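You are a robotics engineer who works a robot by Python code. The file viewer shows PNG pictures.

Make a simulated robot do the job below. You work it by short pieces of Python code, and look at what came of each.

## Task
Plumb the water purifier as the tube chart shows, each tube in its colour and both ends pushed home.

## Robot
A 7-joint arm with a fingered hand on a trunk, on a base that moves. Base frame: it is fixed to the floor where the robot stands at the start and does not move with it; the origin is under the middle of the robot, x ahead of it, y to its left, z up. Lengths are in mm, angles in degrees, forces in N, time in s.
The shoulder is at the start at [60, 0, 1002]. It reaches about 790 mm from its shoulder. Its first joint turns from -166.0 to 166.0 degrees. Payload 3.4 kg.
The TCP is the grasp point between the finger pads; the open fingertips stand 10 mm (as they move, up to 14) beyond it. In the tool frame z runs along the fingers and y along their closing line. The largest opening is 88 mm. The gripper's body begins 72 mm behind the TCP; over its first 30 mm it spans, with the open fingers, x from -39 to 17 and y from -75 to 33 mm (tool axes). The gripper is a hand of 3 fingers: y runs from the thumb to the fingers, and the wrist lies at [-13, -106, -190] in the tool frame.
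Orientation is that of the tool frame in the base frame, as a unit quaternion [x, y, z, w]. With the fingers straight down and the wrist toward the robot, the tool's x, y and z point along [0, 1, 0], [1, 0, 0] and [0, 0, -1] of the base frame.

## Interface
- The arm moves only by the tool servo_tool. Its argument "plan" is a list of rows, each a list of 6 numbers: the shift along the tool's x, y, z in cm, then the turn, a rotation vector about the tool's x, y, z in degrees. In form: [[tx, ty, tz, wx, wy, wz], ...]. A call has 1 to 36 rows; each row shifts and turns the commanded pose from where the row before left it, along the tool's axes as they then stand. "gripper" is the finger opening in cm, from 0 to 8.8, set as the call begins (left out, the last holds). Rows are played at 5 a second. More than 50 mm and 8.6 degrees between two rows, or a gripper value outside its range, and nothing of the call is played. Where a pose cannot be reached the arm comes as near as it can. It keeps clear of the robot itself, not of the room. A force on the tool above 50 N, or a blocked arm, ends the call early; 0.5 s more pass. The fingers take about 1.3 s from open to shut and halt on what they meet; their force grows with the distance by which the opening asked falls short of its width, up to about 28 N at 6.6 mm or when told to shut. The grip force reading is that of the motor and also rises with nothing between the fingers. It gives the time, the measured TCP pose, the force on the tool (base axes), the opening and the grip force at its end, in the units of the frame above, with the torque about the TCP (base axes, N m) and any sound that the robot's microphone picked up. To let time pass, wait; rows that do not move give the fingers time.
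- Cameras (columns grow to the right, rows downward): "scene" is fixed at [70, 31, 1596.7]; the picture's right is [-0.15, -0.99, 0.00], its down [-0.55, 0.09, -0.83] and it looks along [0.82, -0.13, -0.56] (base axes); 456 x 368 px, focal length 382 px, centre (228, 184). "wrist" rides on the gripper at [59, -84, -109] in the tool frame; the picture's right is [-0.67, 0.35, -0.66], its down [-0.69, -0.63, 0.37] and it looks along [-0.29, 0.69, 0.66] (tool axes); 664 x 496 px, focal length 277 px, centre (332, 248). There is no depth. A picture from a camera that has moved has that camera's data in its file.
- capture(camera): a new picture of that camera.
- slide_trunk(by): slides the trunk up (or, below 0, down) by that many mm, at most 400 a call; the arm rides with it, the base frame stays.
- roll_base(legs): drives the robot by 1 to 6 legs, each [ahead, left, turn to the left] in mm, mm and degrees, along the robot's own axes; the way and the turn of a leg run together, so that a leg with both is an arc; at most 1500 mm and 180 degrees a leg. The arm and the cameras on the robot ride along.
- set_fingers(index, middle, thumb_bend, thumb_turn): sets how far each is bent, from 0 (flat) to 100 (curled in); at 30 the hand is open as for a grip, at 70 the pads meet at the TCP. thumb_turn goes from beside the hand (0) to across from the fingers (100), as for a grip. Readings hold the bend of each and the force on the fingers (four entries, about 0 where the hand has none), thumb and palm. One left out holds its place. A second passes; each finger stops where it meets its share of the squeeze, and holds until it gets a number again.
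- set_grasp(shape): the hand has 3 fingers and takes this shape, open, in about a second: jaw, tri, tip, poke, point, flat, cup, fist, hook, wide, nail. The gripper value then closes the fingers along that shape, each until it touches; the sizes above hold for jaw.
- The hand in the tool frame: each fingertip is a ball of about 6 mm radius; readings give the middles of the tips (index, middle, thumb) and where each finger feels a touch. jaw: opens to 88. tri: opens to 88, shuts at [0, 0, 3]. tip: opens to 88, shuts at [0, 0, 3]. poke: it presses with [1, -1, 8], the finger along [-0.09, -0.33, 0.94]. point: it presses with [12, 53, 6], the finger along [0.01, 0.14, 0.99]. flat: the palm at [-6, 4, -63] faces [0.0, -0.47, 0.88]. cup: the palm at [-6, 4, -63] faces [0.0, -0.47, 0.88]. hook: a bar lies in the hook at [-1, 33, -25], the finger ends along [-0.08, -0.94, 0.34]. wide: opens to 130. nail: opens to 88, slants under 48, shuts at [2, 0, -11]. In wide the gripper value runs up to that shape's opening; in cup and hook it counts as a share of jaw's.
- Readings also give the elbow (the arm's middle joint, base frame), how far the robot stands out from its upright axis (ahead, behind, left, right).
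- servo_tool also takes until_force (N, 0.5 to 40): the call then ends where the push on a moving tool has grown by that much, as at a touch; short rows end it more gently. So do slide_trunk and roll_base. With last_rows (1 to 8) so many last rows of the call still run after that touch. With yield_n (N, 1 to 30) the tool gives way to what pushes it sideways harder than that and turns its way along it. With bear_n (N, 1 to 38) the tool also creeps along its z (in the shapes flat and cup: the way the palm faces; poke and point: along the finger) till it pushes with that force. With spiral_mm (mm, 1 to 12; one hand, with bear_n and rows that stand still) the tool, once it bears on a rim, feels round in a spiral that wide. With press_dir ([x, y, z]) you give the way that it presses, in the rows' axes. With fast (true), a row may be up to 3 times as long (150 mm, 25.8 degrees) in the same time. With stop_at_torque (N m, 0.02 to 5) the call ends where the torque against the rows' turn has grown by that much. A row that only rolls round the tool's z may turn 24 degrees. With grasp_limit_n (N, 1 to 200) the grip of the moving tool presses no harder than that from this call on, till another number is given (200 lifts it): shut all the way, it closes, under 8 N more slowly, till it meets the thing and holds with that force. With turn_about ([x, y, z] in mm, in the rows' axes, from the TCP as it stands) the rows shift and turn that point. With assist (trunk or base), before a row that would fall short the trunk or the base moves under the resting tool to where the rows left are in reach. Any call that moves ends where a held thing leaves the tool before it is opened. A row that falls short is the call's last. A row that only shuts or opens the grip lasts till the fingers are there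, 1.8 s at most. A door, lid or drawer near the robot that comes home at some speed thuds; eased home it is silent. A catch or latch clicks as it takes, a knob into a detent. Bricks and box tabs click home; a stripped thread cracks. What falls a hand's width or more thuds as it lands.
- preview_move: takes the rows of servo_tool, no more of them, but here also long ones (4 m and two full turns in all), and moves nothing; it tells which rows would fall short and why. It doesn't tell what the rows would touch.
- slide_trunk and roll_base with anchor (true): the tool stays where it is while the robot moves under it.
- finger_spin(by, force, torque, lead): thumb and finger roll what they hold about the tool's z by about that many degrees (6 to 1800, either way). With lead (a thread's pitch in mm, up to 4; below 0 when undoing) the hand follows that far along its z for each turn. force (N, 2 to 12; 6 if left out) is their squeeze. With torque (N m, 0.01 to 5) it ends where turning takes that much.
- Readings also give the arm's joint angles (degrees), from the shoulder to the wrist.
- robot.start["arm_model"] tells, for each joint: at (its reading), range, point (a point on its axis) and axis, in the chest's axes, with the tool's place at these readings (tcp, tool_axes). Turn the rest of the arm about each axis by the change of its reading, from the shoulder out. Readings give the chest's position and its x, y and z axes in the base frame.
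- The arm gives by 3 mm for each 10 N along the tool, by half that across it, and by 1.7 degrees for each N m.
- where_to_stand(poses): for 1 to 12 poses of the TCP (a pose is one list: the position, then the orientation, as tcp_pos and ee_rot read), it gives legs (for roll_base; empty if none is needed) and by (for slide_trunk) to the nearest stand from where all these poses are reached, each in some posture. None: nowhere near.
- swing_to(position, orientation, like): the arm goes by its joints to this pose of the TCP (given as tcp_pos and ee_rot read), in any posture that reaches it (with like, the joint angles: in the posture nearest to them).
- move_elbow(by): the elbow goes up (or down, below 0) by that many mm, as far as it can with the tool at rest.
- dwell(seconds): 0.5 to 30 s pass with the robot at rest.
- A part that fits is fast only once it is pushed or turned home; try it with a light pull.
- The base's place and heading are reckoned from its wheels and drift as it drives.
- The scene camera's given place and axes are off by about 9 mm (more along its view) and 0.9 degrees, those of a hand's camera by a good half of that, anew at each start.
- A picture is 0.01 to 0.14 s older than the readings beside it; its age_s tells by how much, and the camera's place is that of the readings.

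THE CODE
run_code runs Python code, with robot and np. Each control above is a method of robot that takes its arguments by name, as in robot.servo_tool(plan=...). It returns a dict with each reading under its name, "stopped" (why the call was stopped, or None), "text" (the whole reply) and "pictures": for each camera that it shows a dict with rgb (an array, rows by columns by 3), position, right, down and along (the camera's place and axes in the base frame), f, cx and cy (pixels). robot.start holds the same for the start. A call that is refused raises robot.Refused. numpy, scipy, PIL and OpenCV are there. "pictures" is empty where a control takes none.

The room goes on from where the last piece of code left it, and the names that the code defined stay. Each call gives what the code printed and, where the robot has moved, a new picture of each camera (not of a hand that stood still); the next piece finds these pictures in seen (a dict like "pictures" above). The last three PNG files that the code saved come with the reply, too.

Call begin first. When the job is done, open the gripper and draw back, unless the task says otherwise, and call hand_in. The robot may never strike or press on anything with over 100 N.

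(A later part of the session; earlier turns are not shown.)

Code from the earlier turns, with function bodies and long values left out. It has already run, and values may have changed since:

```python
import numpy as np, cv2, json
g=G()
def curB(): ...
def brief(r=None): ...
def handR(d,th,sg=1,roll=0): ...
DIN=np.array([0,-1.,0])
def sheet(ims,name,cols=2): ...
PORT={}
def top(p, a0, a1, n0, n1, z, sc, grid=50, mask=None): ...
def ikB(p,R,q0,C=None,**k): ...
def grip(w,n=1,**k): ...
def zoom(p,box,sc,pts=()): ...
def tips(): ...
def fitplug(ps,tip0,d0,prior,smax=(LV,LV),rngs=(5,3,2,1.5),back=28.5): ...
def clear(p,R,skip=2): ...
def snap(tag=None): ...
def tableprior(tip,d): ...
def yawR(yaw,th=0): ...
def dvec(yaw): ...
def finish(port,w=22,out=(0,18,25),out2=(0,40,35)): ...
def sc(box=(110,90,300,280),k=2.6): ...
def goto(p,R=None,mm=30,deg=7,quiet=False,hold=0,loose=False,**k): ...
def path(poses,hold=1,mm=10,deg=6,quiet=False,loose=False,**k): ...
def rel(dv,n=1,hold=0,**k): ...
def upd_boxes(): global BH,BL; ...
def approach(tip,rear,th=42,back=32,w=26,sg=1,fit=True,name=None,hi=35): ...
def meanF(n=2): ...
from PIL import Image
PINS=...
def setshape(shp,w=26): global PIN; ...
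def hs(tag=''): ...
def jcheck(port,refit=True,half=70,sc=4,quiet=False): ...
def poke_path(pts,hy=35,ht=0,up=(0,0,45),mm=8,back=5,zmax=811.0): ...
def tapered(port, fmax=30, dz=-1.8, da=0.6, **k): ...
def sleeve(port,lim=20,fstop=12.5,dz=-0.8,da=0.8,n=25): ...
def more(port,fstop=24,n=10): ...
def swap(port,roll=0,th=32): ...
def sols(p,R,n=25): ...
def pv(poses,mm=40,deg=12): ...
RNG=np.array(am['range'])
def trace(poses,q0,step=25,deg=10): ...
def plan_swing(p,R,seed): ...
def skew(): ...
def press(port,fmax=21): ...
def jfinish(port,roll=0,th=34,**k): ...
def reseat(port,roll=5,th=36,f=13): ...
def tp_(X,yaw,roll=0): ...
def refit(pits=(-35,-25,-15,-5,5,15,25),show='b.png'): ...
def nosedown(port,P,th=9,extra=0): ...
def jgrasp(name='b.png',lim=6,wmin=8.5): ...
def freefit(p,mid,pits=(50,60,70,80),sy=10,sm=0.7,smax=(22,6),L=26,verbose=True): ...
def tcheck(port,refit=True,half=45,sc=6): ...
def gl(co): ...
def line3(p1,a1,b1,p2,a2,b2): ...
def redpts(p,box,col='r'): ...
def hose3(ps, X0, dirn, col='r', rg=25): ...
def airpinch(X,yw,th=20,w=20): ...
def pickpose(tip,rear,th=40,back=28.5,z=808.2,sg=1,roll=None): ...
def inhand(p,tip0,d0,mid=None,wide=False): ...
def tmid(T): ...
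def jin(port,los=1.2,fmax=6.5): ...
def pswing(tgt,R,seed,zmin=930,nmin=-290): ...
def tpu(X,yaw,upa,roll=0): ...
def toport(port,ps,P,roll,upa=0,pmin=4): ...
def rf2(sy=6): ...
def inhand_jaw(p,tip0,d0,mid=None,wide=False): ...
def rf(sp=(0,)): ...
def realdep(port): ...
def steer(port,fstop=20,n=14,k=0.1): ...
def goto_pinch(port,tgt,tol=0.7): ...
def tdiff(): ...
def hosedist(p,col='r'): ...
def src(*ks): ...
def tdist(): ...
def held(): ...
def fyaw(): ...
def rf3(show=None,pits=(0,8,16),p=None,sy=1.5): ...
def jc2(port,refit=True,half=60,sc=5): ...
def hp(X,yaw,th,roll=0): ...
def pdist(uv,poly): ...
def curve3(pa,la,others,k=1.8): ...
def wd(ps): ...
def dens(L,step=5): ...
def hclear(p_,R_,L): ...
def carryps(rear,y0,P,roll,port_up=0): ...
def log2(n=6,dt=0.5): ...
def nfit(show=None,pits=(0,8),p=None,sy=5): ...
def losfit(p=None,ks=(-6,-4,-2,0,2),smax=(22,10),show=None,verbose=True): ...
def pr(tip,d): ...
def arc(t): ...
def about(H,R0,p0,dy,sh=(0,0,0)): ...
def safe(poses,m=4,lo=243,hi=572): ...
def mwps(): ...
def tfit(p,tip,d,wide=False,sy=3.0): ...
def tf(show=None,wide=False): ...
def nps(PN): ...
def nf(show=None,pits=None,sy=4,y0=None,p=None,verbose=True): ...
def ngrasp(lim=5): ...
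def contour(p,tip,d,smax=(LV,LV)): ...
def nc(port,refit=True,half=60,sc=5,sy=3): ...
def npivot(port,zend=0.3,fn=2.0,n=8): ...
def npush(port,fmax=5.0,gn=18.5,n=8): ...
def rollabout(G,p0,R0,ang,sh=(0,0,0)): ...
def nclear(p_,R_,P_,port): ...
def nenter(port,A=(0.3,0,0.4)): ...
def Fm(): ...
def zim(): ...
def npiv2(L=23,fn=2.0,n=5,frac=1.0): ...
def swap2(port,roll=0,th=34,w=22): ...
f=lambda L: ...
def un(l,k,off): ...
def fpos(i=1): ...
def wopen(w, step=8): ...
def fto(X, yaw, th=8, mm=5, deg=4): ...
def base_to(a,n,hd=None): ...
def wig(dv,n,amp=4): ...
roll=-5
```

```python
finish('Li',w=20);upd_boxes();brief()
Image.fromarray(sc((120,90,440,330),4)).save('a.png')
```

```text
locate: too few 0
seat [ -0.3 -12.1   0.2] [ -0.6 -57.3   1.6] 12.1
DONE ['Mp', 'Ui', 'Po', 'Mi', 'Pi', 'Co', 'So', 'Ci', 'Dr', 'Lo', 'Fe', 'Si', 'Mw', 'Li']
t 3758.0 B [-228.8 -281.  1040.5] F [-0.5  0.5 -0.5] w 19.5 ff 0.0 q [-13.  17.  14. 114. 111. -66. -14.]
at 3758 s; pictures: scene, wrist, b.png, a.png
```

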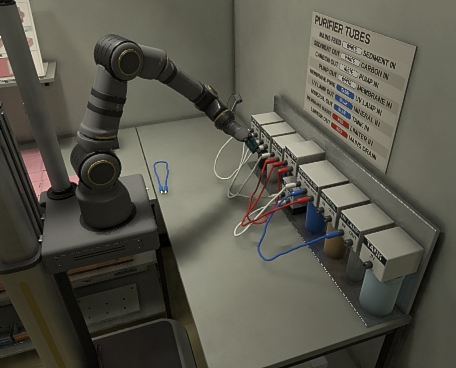

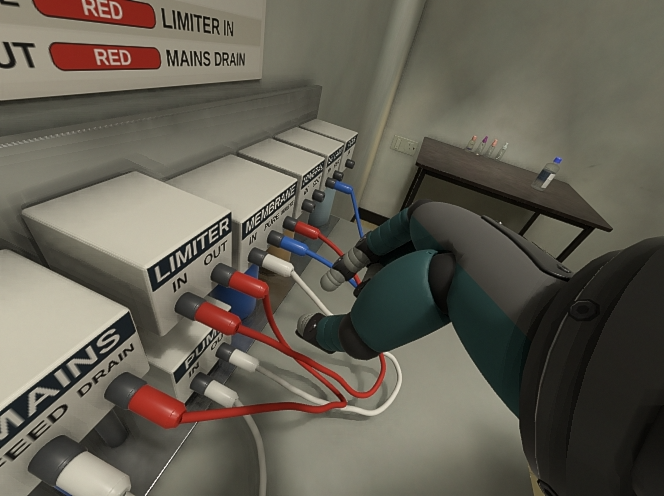

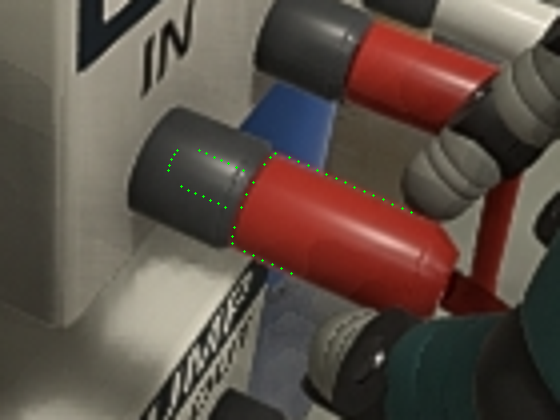

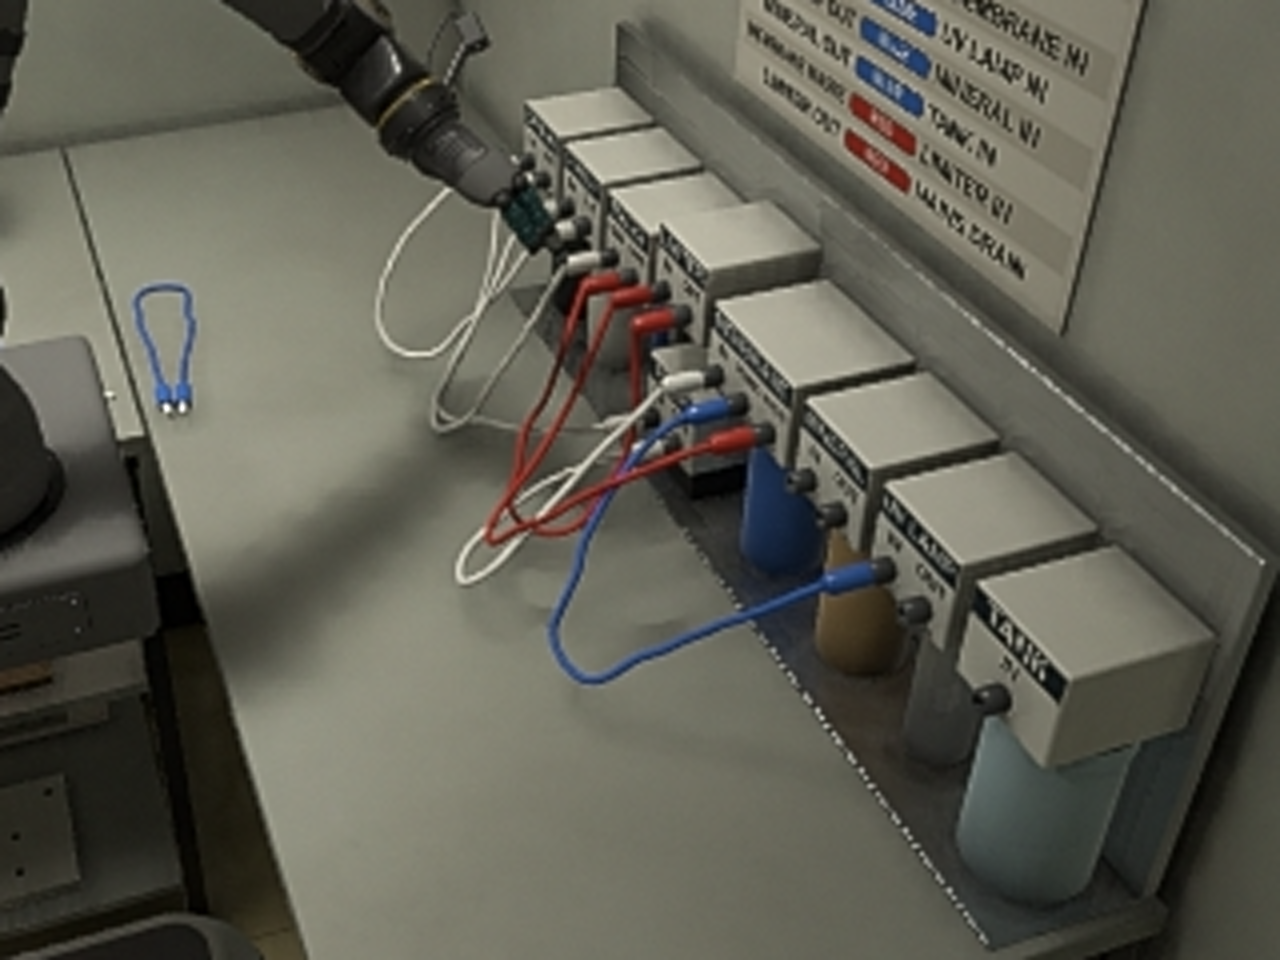

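```python
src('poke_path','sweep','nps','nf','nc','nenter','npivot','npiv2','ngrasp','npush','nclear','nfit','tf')
ps=[([-200,-200,1050],yawR(30,20)),([-40,-130,1010],yawR(90,5)),([120,-80,960],yawR(130,0))]
print(wd(ps));pv(ps)
```

```text
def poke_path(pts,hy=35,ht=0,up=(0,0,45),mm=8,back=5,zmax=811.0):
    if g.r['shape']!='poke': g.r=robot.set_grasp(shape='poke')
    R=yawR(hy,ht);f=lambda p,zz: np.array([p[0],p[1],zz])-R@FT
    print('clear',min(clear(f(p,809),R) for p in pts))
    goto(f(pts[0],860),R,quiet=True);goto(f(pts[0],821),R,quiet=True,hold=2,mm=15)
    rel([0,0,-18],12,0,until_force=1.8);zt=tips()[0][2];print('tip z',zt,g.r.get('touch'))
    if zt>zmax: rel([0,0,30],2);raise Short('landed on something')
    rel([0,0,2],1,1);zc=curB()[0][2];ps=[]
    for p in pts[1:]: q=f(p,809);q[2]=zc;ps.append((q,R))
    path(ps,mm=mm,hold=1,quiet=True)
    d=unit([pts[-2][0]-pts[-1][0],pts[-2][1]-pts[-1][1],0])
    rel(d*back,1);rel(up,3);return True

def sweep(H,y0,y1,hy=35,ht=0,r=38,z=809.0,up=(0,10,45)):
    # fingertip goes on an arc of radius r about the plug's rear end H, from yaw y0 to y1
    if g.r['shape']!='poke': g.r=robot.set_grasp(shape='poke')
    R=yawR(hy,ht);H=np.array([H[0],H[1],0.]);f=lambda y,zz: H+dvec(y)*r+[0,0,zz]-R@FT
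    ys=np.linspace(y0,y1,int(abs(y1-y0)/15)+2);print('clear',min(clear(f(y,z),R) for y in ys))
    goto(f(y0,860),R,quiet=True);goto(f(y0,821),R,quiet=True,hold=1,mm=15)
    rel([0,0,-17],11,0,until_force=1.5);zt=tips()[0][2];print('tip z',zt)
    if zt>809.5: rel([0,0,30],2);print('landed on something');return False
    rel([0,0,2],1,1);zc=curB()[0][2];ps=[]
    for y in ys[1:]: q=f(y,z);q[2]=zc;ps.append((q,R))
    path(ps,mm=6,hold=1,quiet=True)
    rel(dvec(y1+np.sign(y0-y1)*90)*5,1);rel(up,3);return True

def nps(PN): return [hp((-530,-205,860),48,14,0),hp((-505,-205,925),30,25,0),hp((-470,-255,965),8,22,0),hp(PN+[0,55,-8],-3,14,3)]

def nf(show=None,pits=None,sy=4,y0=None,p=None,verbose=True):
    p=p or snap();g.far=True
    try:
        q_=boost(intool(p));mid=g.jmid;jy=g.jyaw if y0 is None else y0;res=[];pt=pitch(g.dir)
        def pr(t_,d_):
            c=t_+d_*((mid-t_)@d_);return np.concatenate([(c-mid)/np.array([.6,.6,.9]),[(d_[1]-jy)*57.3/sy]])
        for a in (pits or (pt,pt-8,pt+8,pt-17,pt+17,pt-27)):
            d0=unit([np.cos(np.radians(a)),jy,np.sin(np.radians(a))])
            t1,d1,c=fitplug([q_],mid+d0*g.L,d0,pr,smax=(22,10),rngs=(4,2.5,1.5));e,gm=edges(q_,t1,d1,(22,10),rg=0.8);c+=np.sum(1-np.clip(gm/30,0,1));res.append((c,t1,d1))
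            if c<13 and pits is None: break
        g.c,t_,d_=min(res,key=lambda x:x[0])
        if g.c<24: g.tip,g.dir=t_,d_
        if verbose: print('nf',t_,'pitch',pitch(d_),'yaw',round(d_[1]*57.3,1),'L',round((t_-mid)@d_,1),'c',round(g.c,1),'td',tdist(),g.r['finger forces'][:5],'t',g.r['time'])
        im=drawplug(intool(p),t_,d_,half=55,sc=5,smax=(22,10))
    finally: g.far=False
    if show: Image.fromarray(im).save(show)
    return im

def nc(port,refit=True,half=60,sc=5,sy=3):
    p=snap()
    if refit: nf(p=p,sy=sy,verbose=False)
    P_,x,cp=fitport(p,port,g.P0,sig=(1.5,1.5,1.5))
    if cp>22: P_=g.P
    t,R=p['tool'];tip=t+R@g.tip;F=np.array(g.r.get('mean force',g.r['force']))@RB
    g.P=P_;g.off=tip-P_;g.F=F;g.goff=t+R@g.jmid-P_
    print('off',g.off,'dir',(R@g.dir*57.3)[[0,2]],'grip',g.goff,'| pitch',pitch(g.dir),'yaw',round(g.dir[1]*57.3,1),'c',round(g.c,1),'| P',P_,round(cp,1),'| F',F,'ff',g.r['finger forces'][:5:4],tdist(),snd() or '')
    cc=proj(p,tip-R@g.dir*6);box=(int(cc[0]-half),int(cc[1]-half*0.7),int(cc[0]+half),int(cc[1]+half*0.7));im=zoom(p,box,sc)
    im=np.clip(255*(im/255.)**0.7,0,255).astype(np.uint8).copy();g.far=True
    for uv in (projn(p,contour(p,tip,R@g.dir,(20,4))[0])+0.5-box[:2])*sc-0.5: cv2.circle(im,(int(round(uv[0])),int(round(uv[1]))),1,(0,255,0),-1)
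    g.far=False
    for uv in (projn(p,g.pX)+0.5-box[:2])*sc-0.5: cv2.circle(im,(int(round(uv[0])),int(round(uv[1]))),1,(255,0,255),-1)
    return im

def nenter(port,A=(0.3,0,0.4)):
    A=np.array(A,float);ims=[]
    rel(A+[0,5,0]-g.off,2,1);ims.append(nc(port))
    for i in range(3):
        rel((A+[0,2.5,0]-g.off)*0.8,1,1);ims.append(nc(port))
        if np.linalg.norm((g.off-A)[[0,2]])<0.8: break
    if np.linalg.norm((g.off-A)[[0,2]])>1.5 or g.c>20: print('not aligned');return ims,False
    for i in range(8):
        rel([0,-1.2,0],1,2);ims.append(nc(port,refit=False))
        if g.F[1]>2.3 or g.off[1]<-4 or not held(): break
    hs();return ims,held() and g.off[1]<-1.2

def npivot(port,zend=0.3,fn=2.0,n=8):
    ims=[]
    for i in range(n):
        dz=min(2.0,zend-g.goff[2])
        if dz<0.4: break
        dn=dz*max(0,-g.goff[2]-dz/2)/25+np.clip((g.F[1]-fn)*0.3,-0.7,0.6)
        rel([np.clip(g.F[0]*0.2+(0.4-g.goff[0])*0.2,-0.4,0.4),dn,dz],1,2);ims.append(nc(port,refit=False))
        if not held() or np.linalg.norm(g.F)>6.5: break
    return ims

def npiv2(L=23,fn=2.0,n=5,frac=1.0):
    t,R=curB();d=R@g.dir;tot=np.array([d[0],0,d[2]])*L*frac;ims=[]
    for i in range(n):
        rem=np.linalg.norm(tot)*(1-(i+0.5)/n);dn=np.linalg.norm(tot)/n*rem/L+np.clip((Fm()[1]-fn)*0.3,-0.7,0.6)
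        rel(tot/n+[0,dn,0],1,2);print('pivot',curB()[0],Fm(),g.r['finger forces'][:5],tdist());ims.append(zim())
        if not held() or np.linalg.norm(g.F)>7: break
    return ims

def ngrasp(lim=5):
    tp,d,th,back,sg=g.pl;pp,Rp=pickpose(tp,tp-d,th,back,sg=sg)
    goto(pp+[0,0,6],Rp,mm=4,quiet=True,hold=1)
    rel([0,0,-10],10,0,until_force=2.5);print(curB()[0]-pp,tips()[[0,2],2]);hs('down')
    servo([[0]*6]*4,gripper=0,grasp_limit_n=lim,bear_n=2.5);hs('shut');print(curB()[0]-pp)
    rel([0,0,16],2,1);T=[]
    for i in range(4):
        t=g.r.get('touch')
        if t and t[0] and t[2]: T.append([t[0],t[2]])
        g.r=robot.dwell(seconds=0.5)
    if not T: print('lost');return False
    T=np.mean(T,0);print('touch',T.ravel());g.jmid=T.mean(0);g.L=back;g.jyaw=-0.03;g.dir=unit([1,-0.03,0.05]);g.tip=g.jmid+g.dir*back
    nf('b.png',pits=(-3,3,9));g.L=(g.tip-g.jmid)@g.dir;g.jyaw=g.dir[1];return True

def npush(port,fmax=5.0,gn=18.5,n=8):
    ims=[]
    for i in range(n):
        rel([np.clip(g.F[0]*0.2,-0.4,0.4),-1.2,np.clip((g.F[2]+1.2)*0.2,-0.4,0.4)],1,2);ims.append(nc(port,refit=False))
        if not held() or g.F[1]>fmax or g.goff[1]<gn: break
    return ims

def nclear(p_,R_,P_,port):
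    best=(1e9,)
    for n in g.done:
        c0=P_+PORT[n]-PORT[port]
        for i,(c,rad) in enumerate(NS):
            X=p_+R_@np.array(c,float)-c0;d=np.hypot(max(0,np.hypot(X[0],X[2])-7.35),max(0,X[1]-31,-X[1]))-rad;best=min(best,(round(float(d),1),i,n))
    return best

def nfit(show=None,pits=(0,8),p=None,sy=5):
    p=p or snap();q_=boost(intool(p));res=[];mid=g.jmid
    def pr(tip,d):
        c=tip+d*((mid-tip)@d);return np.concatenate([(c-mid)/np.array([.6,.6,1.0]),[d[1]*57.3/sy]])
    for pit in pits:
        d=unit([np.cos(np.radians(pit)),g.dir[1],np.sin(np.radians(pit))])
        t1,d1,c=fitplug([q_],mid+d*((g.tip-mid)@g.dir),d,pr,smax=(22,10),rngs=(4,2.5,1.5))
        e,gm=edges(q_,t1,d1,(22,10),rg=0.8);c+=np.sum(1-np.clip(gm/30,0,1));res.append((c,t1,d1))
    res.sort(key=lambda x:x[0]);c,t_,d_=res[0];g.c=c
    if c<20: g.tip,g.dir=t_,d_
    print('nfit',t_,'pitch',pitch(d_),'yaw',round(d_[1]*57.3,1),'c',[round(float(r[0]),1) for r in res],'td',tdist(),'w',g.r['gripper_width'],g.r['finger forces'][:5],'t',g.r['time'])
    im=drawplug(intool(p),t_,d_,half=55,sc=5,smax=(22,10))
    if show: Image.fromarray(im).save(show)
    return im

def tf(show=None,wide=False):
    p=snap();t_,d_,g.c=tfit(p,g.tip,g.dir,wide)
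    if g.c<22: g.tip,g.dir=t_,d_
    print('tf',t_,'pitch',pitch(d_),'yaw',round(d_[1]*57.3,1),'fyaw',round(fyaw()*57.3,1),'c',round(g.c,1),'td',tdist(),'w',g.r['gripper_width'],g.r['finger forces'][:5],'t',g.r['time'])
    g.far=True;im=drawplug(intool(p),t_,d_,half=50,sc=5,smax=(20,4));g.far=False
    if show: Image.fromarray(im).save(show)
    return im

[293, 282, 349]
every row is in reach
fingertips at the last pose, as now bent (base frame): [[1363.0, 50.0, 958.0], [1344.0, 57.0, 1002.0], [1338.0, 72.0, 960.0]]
at 3758 s; pictures: scene, wrist
```

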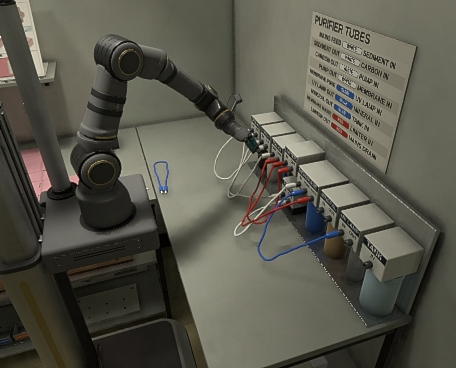

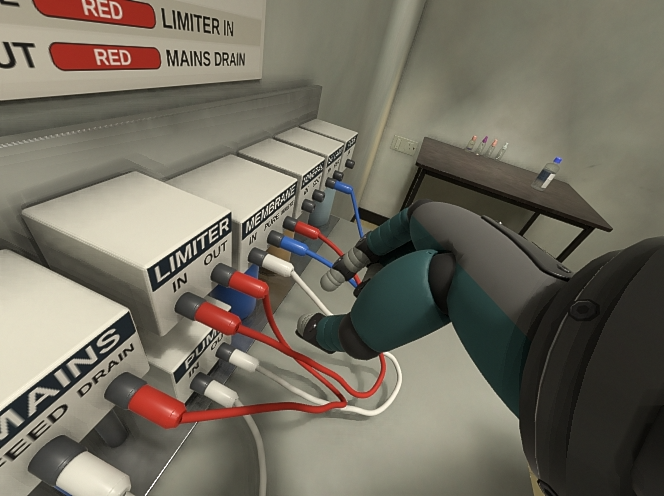

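```python
path(safe(ps),mm=30,deg=7,hold=2);pa=snap()
Image.fromarray(top(pa,-120,330,-250,260,805,2.4,50)).save('a.png')
```

```text
t 3762.6 B [120.2 -82.4 961.7] F [-0.4 -0.6  0.4] w 19.4 ff 0.1 q [ -35.   18.   28.  119.  112.  -21. -101.]
at 3763 s; pictures: scene, wrist, a.png
```

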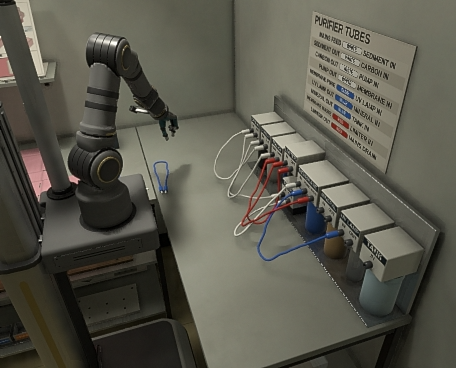

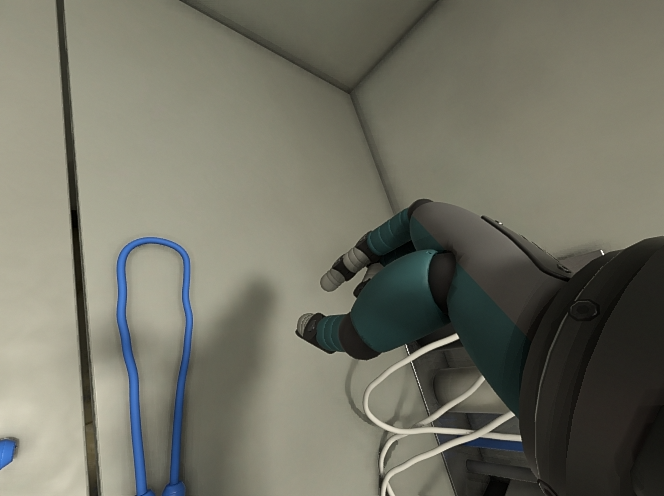

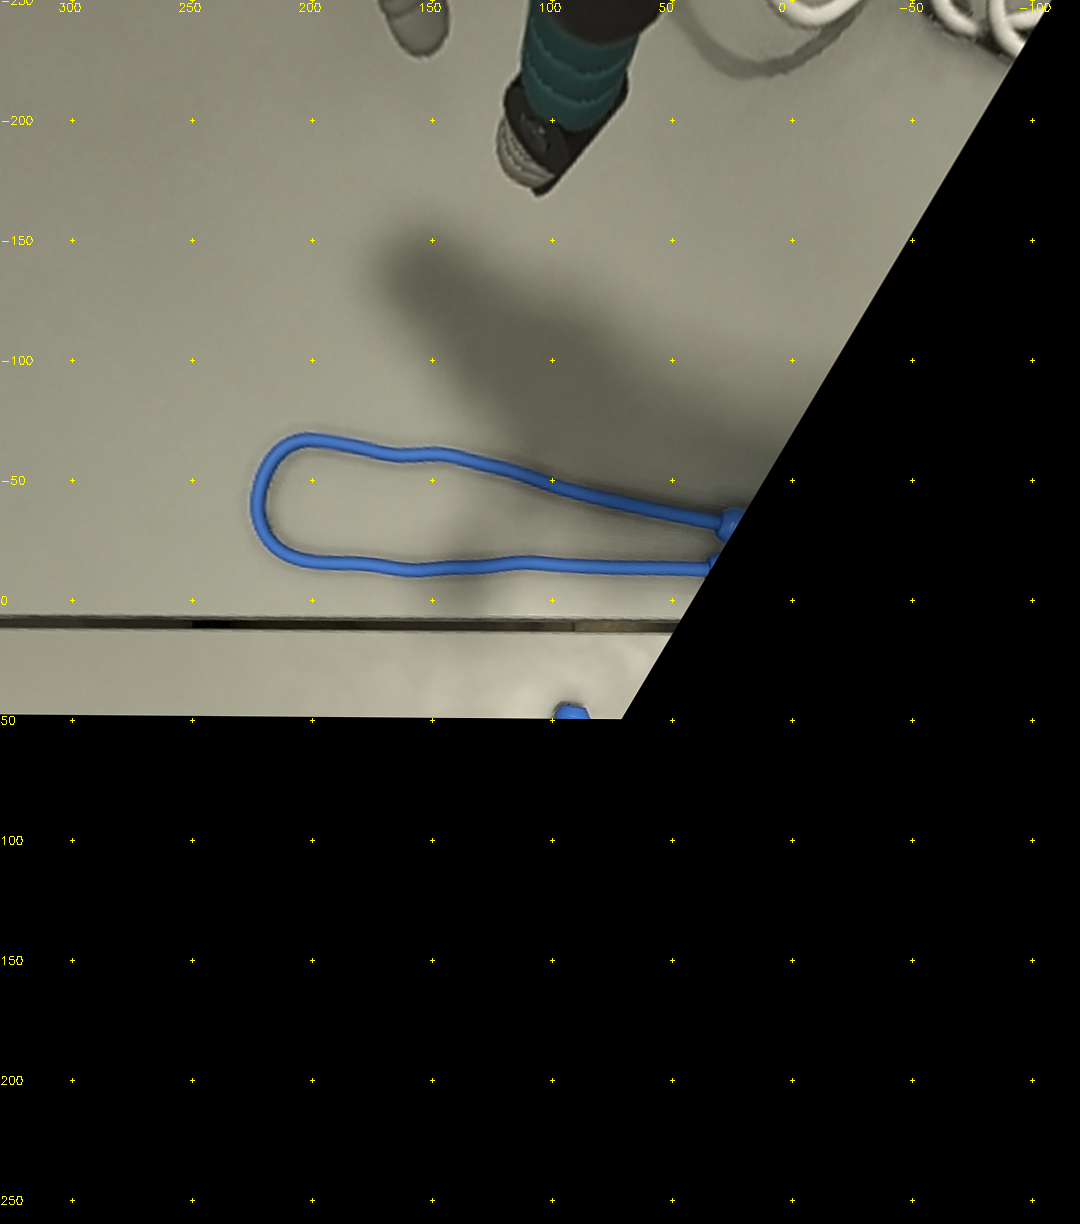

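```python
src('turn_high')
R=yawR(178,0);X=np.array([222,-41,803.7]);print(wd([(X,R)]));pv([([222,-41,880],R),([222,-41,812],R)])
path(safe([([222,-41,850],R)]),mm=20,hold=2,quiet=True);pb=snap();brief()
X2,s_=hose3([pa,pb],X,dvec(178),'b',8);print(X2,s_)
Image.fromarray(top(pb,150,290,-110,30,803.7,5,20)).save('a.png')
```

```text
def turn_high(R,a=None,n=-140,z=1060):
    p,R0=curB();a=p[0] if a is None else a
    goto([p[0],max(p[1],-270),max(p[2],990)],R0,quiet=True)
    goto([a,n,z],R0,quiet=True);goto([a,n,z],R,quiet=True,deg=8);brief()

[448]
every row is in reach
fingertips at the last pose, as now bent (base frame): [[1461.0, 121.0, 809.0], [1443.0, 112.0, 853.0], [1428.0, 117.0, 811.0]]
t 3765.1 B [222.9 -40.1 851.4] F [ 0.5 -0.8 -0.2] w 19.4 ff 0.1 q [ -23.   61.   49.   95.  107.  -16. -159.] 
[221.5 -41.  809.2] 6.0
at 3765 s; pictures: scene, wrist, a.png
```

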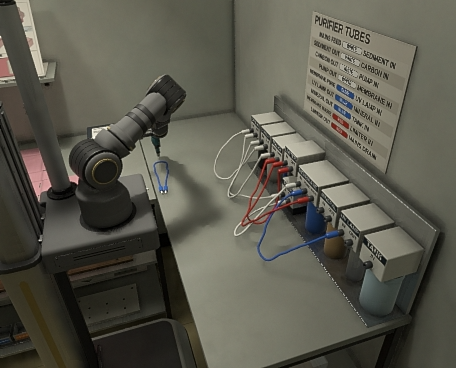

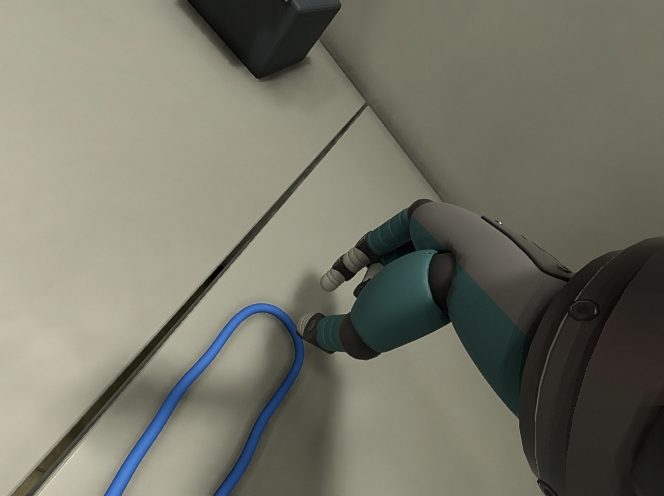

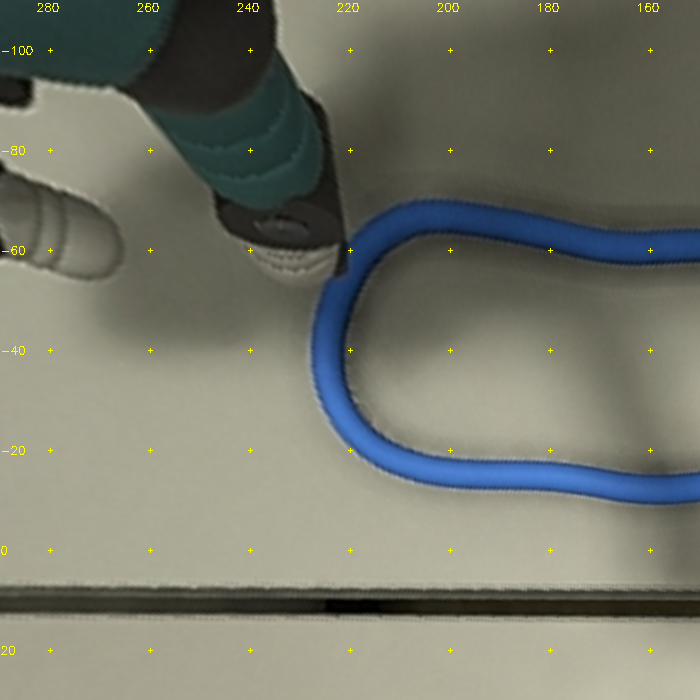

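```python
R=yawR(176,0)
goto([223.5,-41,817],R,quiet=True,hold=1,mm=15);rel([0,0,-12],8,0,until_force=1.8);print(tips()[[0,2]]);im0=zoom(snap(),(220,230,400,370),4)
grip(0,3,grasp_limit_n=9);hs();im1=zoom(snap(),(220,230,400,370),4)
rel([-3,0,40],5,1);hs();print(tdist());im2=zoom(snap(),(220,230,400,370),4);sheet([im0,im1,im2],'a.png',2)
```

```text
[[237.9 -40.5 807.1]
 [205.6 -39.4 807.7]]
 t 3770.0 w 0.1 ff 9.3 [0.1, 0.1, 0.0, 0.1, 0.0] touch None tips [1.6, 1.1, 2.8] [-0.3, -6.1, 3.1] 
 t 3771.8 w 0.1 ff 9.4 [0.0, 0.1, 0.1, 0.0, 0.0] touch None tips [2.3, -0.2, 2.7] [-3.9, -1.2, 0.1] 
1.0
at 3773 s; pictures: scene, wrist, a.png
```

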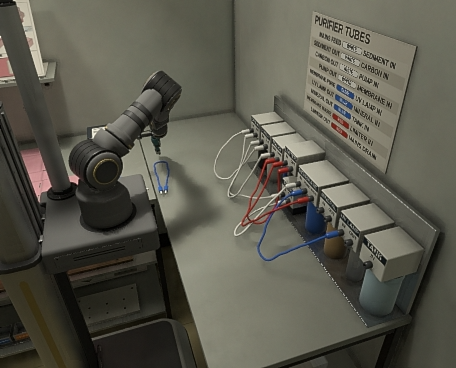

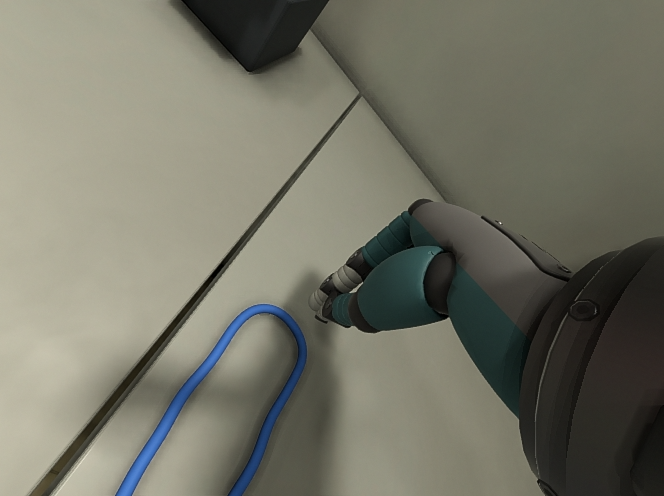

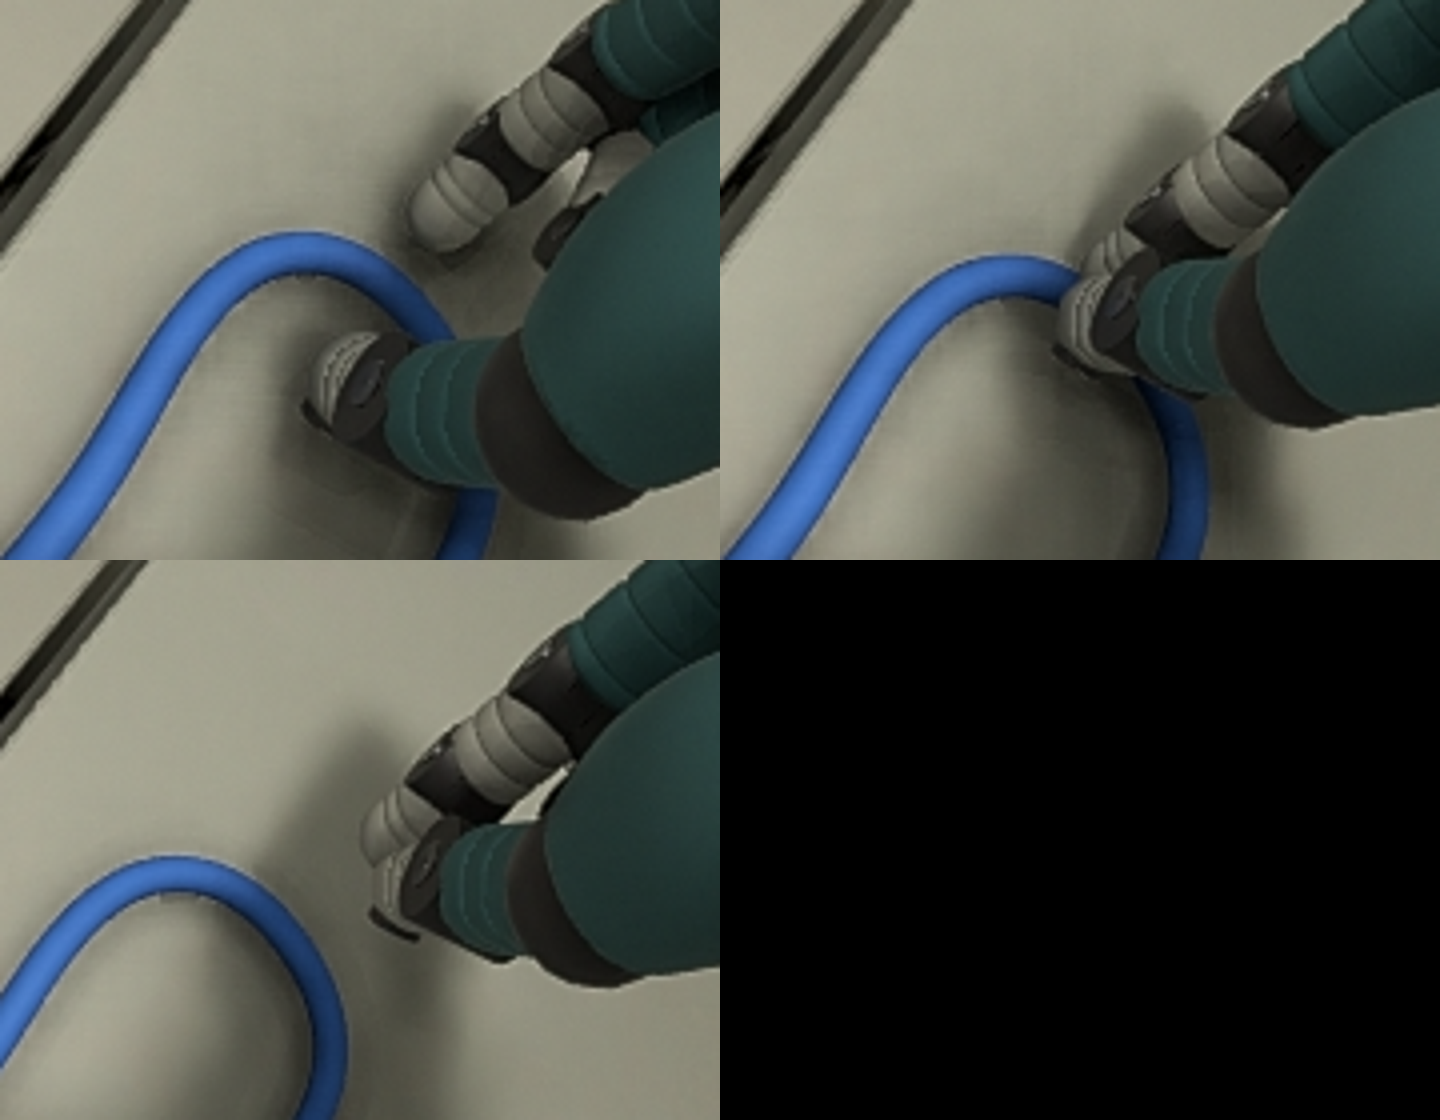

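```python
goto([150,-50,880],yawR(130,0),quiet=True,gripper=2.0)
poke_path([(100,-33),(85,-70),(75,-115)],hy=115,ht=0,up=(0,0,60))
goto([20,-90,890],yawR(100,0),hold=2,quiet=True);pa=snap()
Image.fromarray(top(pa,-60,240,-190,50,806,3.4,20)).save('a.png');brief()
```

```text
clear (38.7, 5, 'table')
t 3784.0 B [ 96.5 -28.9 808.9] F [-0.3  0.1 -0.2] w 0.0 ff 0.1 q [-43.  44.  28. 123.  66. -43. -38.] STOP:stopped in row 12: the force on the tool changed by as much as was asked; the commanded pose now lies on the row's line, as far along as the tool got
tip z 806.1905779433672 None
t 3790.9 B [ 21.3 -91.6 889.6] F [-0.1 -0.2 -0.2] w 0.0 ff 0.1 q [-35.  21.  24. 134.  86. -34. -49.]
at 3791 s; pictures: scene, wrist, a.png
```

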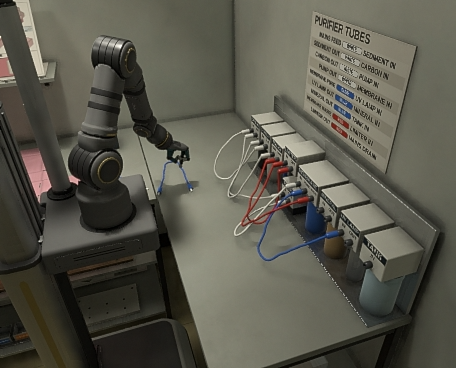

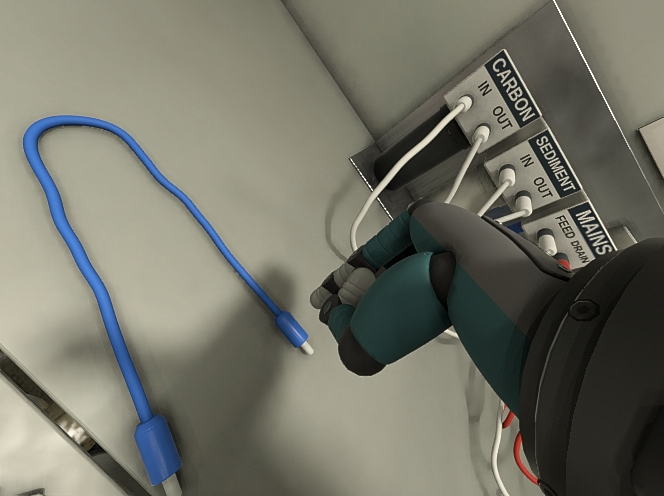

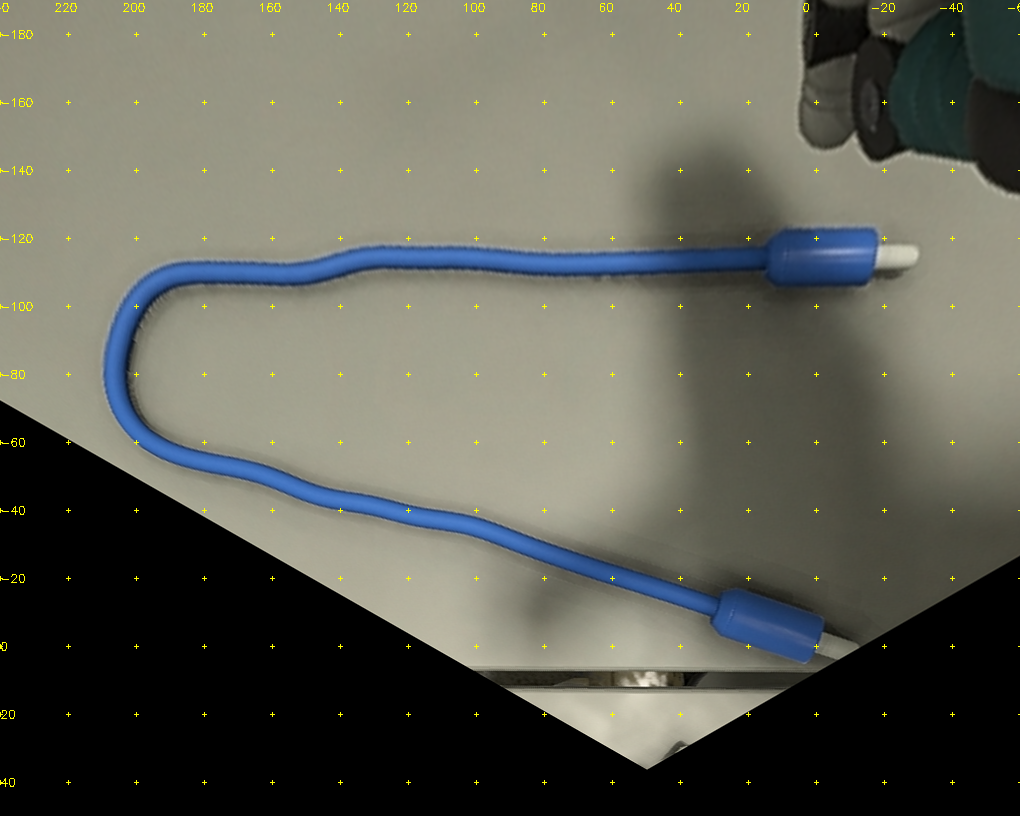

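```python
poke_path([(70,-6),(58,-50)],hy=115,ht=0,up=(0,0,60))
goto([10,-95,890],yawR(100,0),hold=2,quiet=True);pa=snap()
Image.fromarray(top(pa,-60,240,-190,50,806,3.4,20)).save('a.png');brief()
```

```text
clear (38.7, 5, 'table')
t 3796.0 B [ 65.4  -4.3 809.6] F [0.1 0.4 0.7] w 0.0 ff 0.1 q [-47.  40.  26. 132.  63. -43. -29.] STOP:stopped in row 11: the force on the tool changed by as much as was asked; the commanded pose now lies on the row's line, as far along as the tool got
tip z 806.4006047639652 None
t 3801.3 B [ 10.9 -94.1 889.7] F [ 0.1 -0.1  0.4] w 0.0 ff 0.1 q [-37.  20.  21. 134.  86. -32. -48.]
at 3801 s; pictures: scene, wrist, a.png
```

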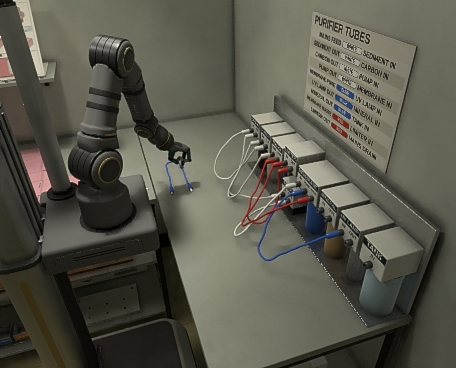

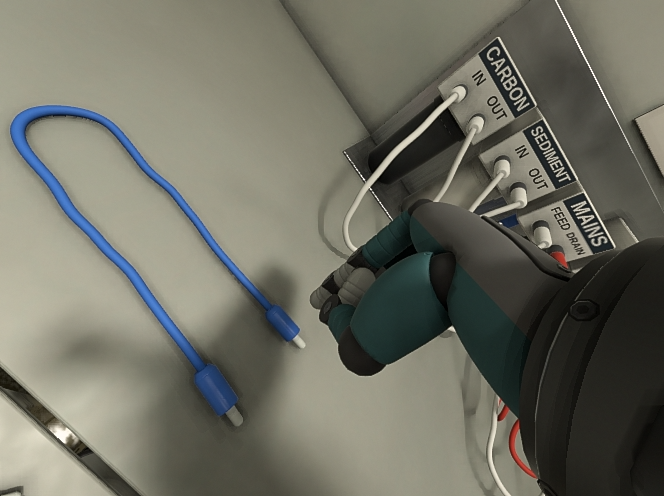

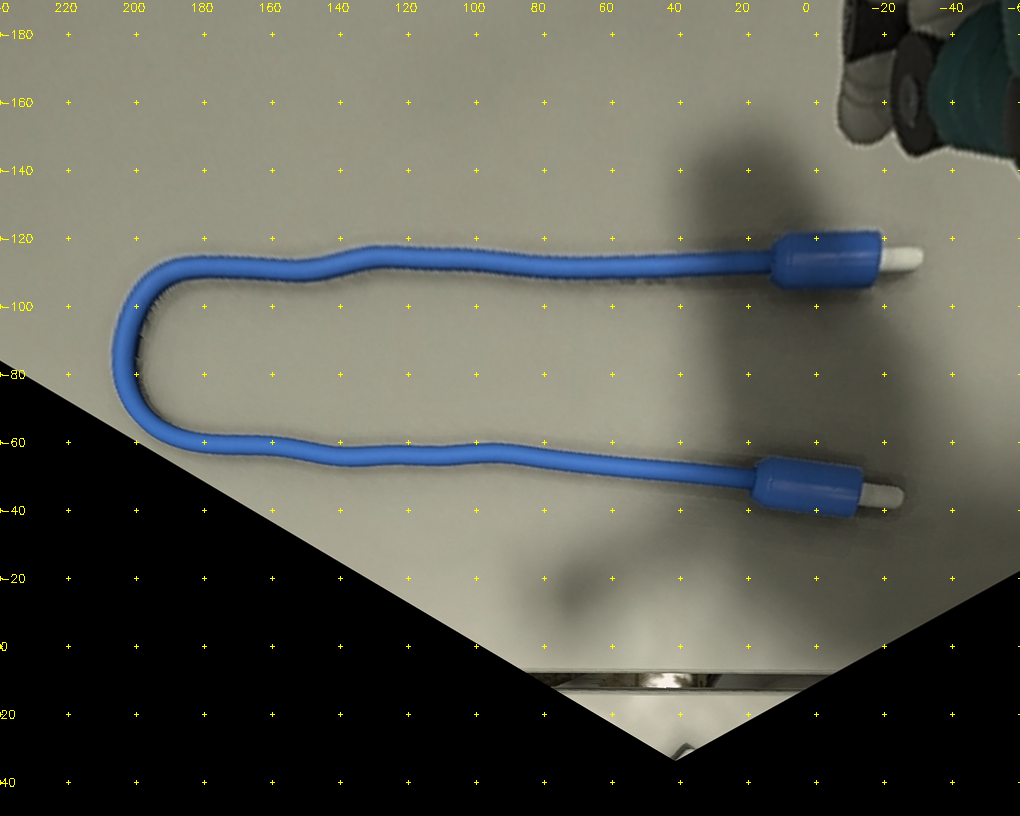

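```python
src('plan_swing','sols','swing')
PIN=PINS['nail'];PT_=PORT['Ti'];S=np.array([230,0,0])
def cps(S): return [hp((-430,-55,860)+S,-85,10),hp((-560,-90,880)+S,-60,14),hp((-635,-165,920)+S,-35,20),hp((-660,-240,955)+S,-12,20,10),hp(PT_+[0,55,-8]+S,-3,14,25),hp(PT_+[0,20,0]+S,-7,10,35)]
ps=[hp((2,-47,870),-96,6),hp((2,-47,808),-96,6),hp((-30,-48,855),-95,10),hp((-200,-55,860),-88,10)]+cps(S)
print(wd(ps))
for seed in ([-35,20,20,125,100,60,110],[-35,30,0,110,0,80,150],[-60,30,30,110,-60,70,160],[-20,40,-30,110,150,-80,60],[-20,40,-30,110,-150,-80,-20]):
    q,e,_=ikB(*ps[0],np.array(seed,float))
    Q,e2,m,dq=trace(ps,q);print(q.round(),round(e,1),'| end',Q[-1].round(),round(e2,1),m.round(),round(dq))
PIN=PINS['tip'];print(RNG.T)
```

```text
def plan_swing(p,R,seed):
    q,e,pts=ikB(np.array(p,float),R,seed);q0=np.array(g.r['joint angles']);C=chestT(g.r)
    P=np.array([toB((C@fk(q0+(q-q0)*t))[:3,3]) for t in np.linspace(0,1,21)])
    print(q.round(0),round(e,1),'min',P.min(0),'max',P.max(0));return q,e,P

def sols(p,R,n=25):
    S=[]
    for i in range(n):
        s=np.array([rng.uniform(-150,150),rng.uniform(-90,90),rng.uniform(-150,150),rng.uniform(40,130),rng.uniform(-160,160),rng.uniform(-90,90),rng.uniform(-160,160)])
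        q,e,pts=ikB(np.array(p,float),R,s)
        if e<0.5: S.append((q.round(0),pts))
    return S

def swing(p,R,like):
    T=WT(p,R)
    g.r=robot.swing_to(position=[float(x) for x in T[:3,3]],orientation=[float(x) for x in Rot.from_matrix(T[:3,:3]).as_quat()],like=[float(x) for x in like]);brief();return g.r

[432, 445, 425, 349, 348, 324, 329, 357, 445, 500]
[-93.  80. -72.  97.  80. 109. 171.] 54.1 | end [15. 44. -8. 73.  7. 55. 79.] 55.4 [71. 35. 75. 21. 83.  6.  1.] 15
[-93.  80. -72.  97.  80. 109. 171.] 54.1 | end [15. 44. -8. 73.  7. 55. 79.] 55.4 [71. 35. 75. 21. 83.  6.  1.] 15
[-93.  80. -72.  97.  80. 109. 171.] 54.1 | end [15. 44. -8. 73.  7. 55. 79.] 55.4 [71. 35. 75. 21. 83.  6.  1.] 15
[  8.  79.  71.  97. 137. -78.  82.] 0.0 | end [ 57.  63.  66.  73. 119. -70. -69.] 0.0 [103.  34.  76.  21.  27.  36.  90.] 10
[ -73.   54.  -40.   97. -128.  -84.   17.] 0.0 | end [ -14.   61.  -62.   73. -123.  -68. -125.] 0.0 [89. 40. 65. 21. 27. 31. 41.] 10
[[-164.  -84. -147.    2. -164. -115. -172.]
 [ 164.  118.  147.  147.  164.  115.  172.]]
at 3801 s; pictures: none, as the robot has not moved
```

```python
setshape('nail',26)
ps=[hp((0,-70,905),40,3),hp((0,-55,905),-30,5),hp((2,-47,890),-96,6)]
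print(wd(ps));pv(ps)
Q,e2,m,dq=trace([curB()]+ps,g.r['joint angles']);print(Q[-1].round(),e2,m.round(),dq)
if e2<1 and m.min()>5: path(safe(ps),mm=20,deg=8,hold=1)
```

```text
[358, 442, 430]
every row is in reach
fingertips at the last pose, as now bent (base frame): [[1227.0, 93.0, 892.0], [1241.0, 71.0, 920.0], [1230.0, 54.0, 893.0]]
[  9.  78.  73.  98. 138. -80.  83.] 0.00017071466439572272 [124.  40.  74.  13.  24.  21.  89.] 8.848282017537699
t 3810.4 B [  1.5 -47.9 880.3] F [-0.3  0.5 -0.3] w 26.7 ff 0.1 q [  1.  60.  56.  97. 159. -72.  69.]
at 3810 s; pictures: scene, wrist
```

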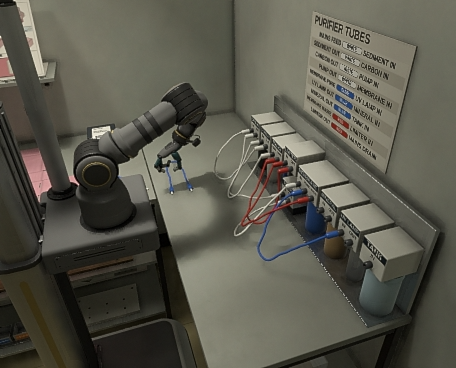

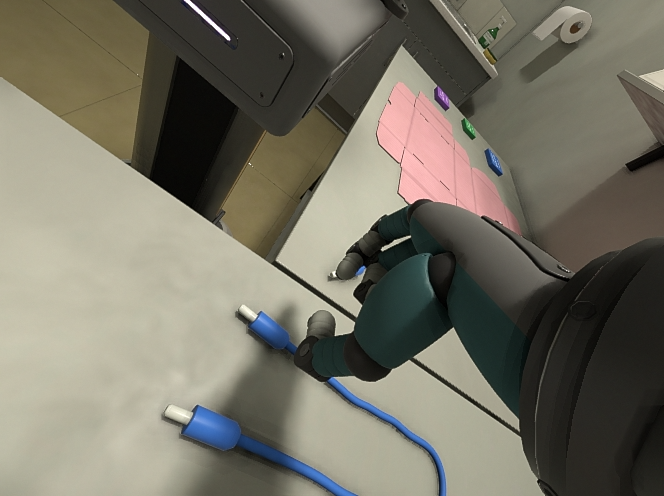

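```python
pb=snap();tp,d,c=fitplug([pb],np.array([-25,-44,807.7]),dvec(-96),tableprior,smax=(22,8),rngs=(7,4,2,1.5));print(tp,d,c)
im=approach(tp,tp-d*44,th=6,back=27,hi=30,w=26,name='c.png')
```

```text
[-27.5 -44.3 807.6] [-1.   0.1 -0. ] 6.927342170102474
clear (23.3, 5, 'table') (53.3, 5, 'table')
t 3812.4 B [  1.  -48.8 808.5] F [-0.3 -0.  -0.1] w 26.7 ff 0.0 q [  3.  75.  57.  95. 146. -68.  74.] 
fit [-26.4 -45.  807.6] [-56.8   7.5  -0.2] 11.2
Traceback (most recent call last):
  File "code507", line 2, in <module>
    im=approach(tp,tp-d*44,th=6,back=27,hi=30,w=26,name='c.png')
  File "code105", line 12, in approach
    Image.fromarray(im).save('a.png');raise Short('fit differs')
                                      ^^^^^^^^^^^^^^^^^^^^^^^^^^
Short: fit differs
at 3812 s; pictures: scene, wrist, a.png
```

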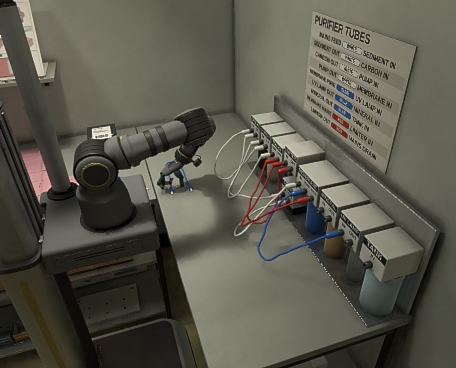

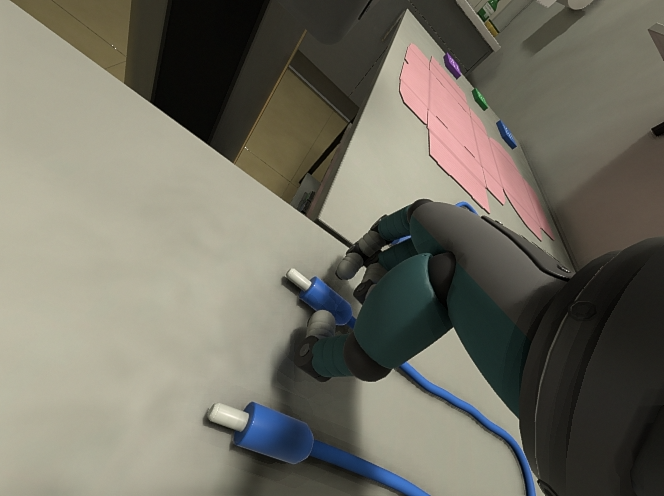

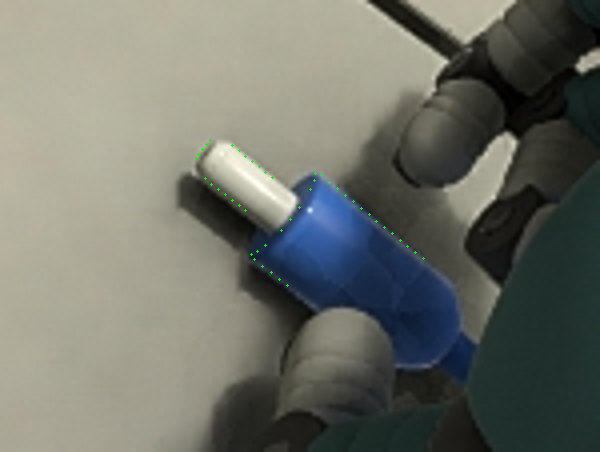

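```python
ok=ngrasp(5.5);print(ok,held(),tdist())
```

```text
[-1.   1.4 -1. ] [807.4 807.3]
down t 3816.1 w 26.8 ff 0.0 [0.1, 1.5, 0.0, 0.0, 0.0] touch [None, [-8.9, 2.0, -19.8], None] tips [2.1, 18.8, -11.1] [1.3, -19.9, -11.2] stopped in row 10: the force on the tool changed by as much as was asked; the commanded pose now lies on the row's line, as far along as the tool got
shut t 3819.1 w 11.0 ff 5.7 [5.8, 0.0, 0.0, 0.0, 5.7] touch [[2.1, 7.1, -9.3], None, [1.8, -7.9, -11.3]] tips [3.7, 9.2, -11.7] [1.8, -13.9, -11.8] 
[-0.7  0.5 -2.7]
touch [  3.3   5.6 -12.3   2.   -9.1 -13.1]
nf [ 27.3  -3.1 -11.2] pitch 1.2 yaw -2.1 L 24.7 c 8.8 td 23.8 [3.9, 0.1, 0.0, 0.0, 4.0] t 3822.2
True True 23.8
at 3822 s; pictures: scene, wrist, b.png
```

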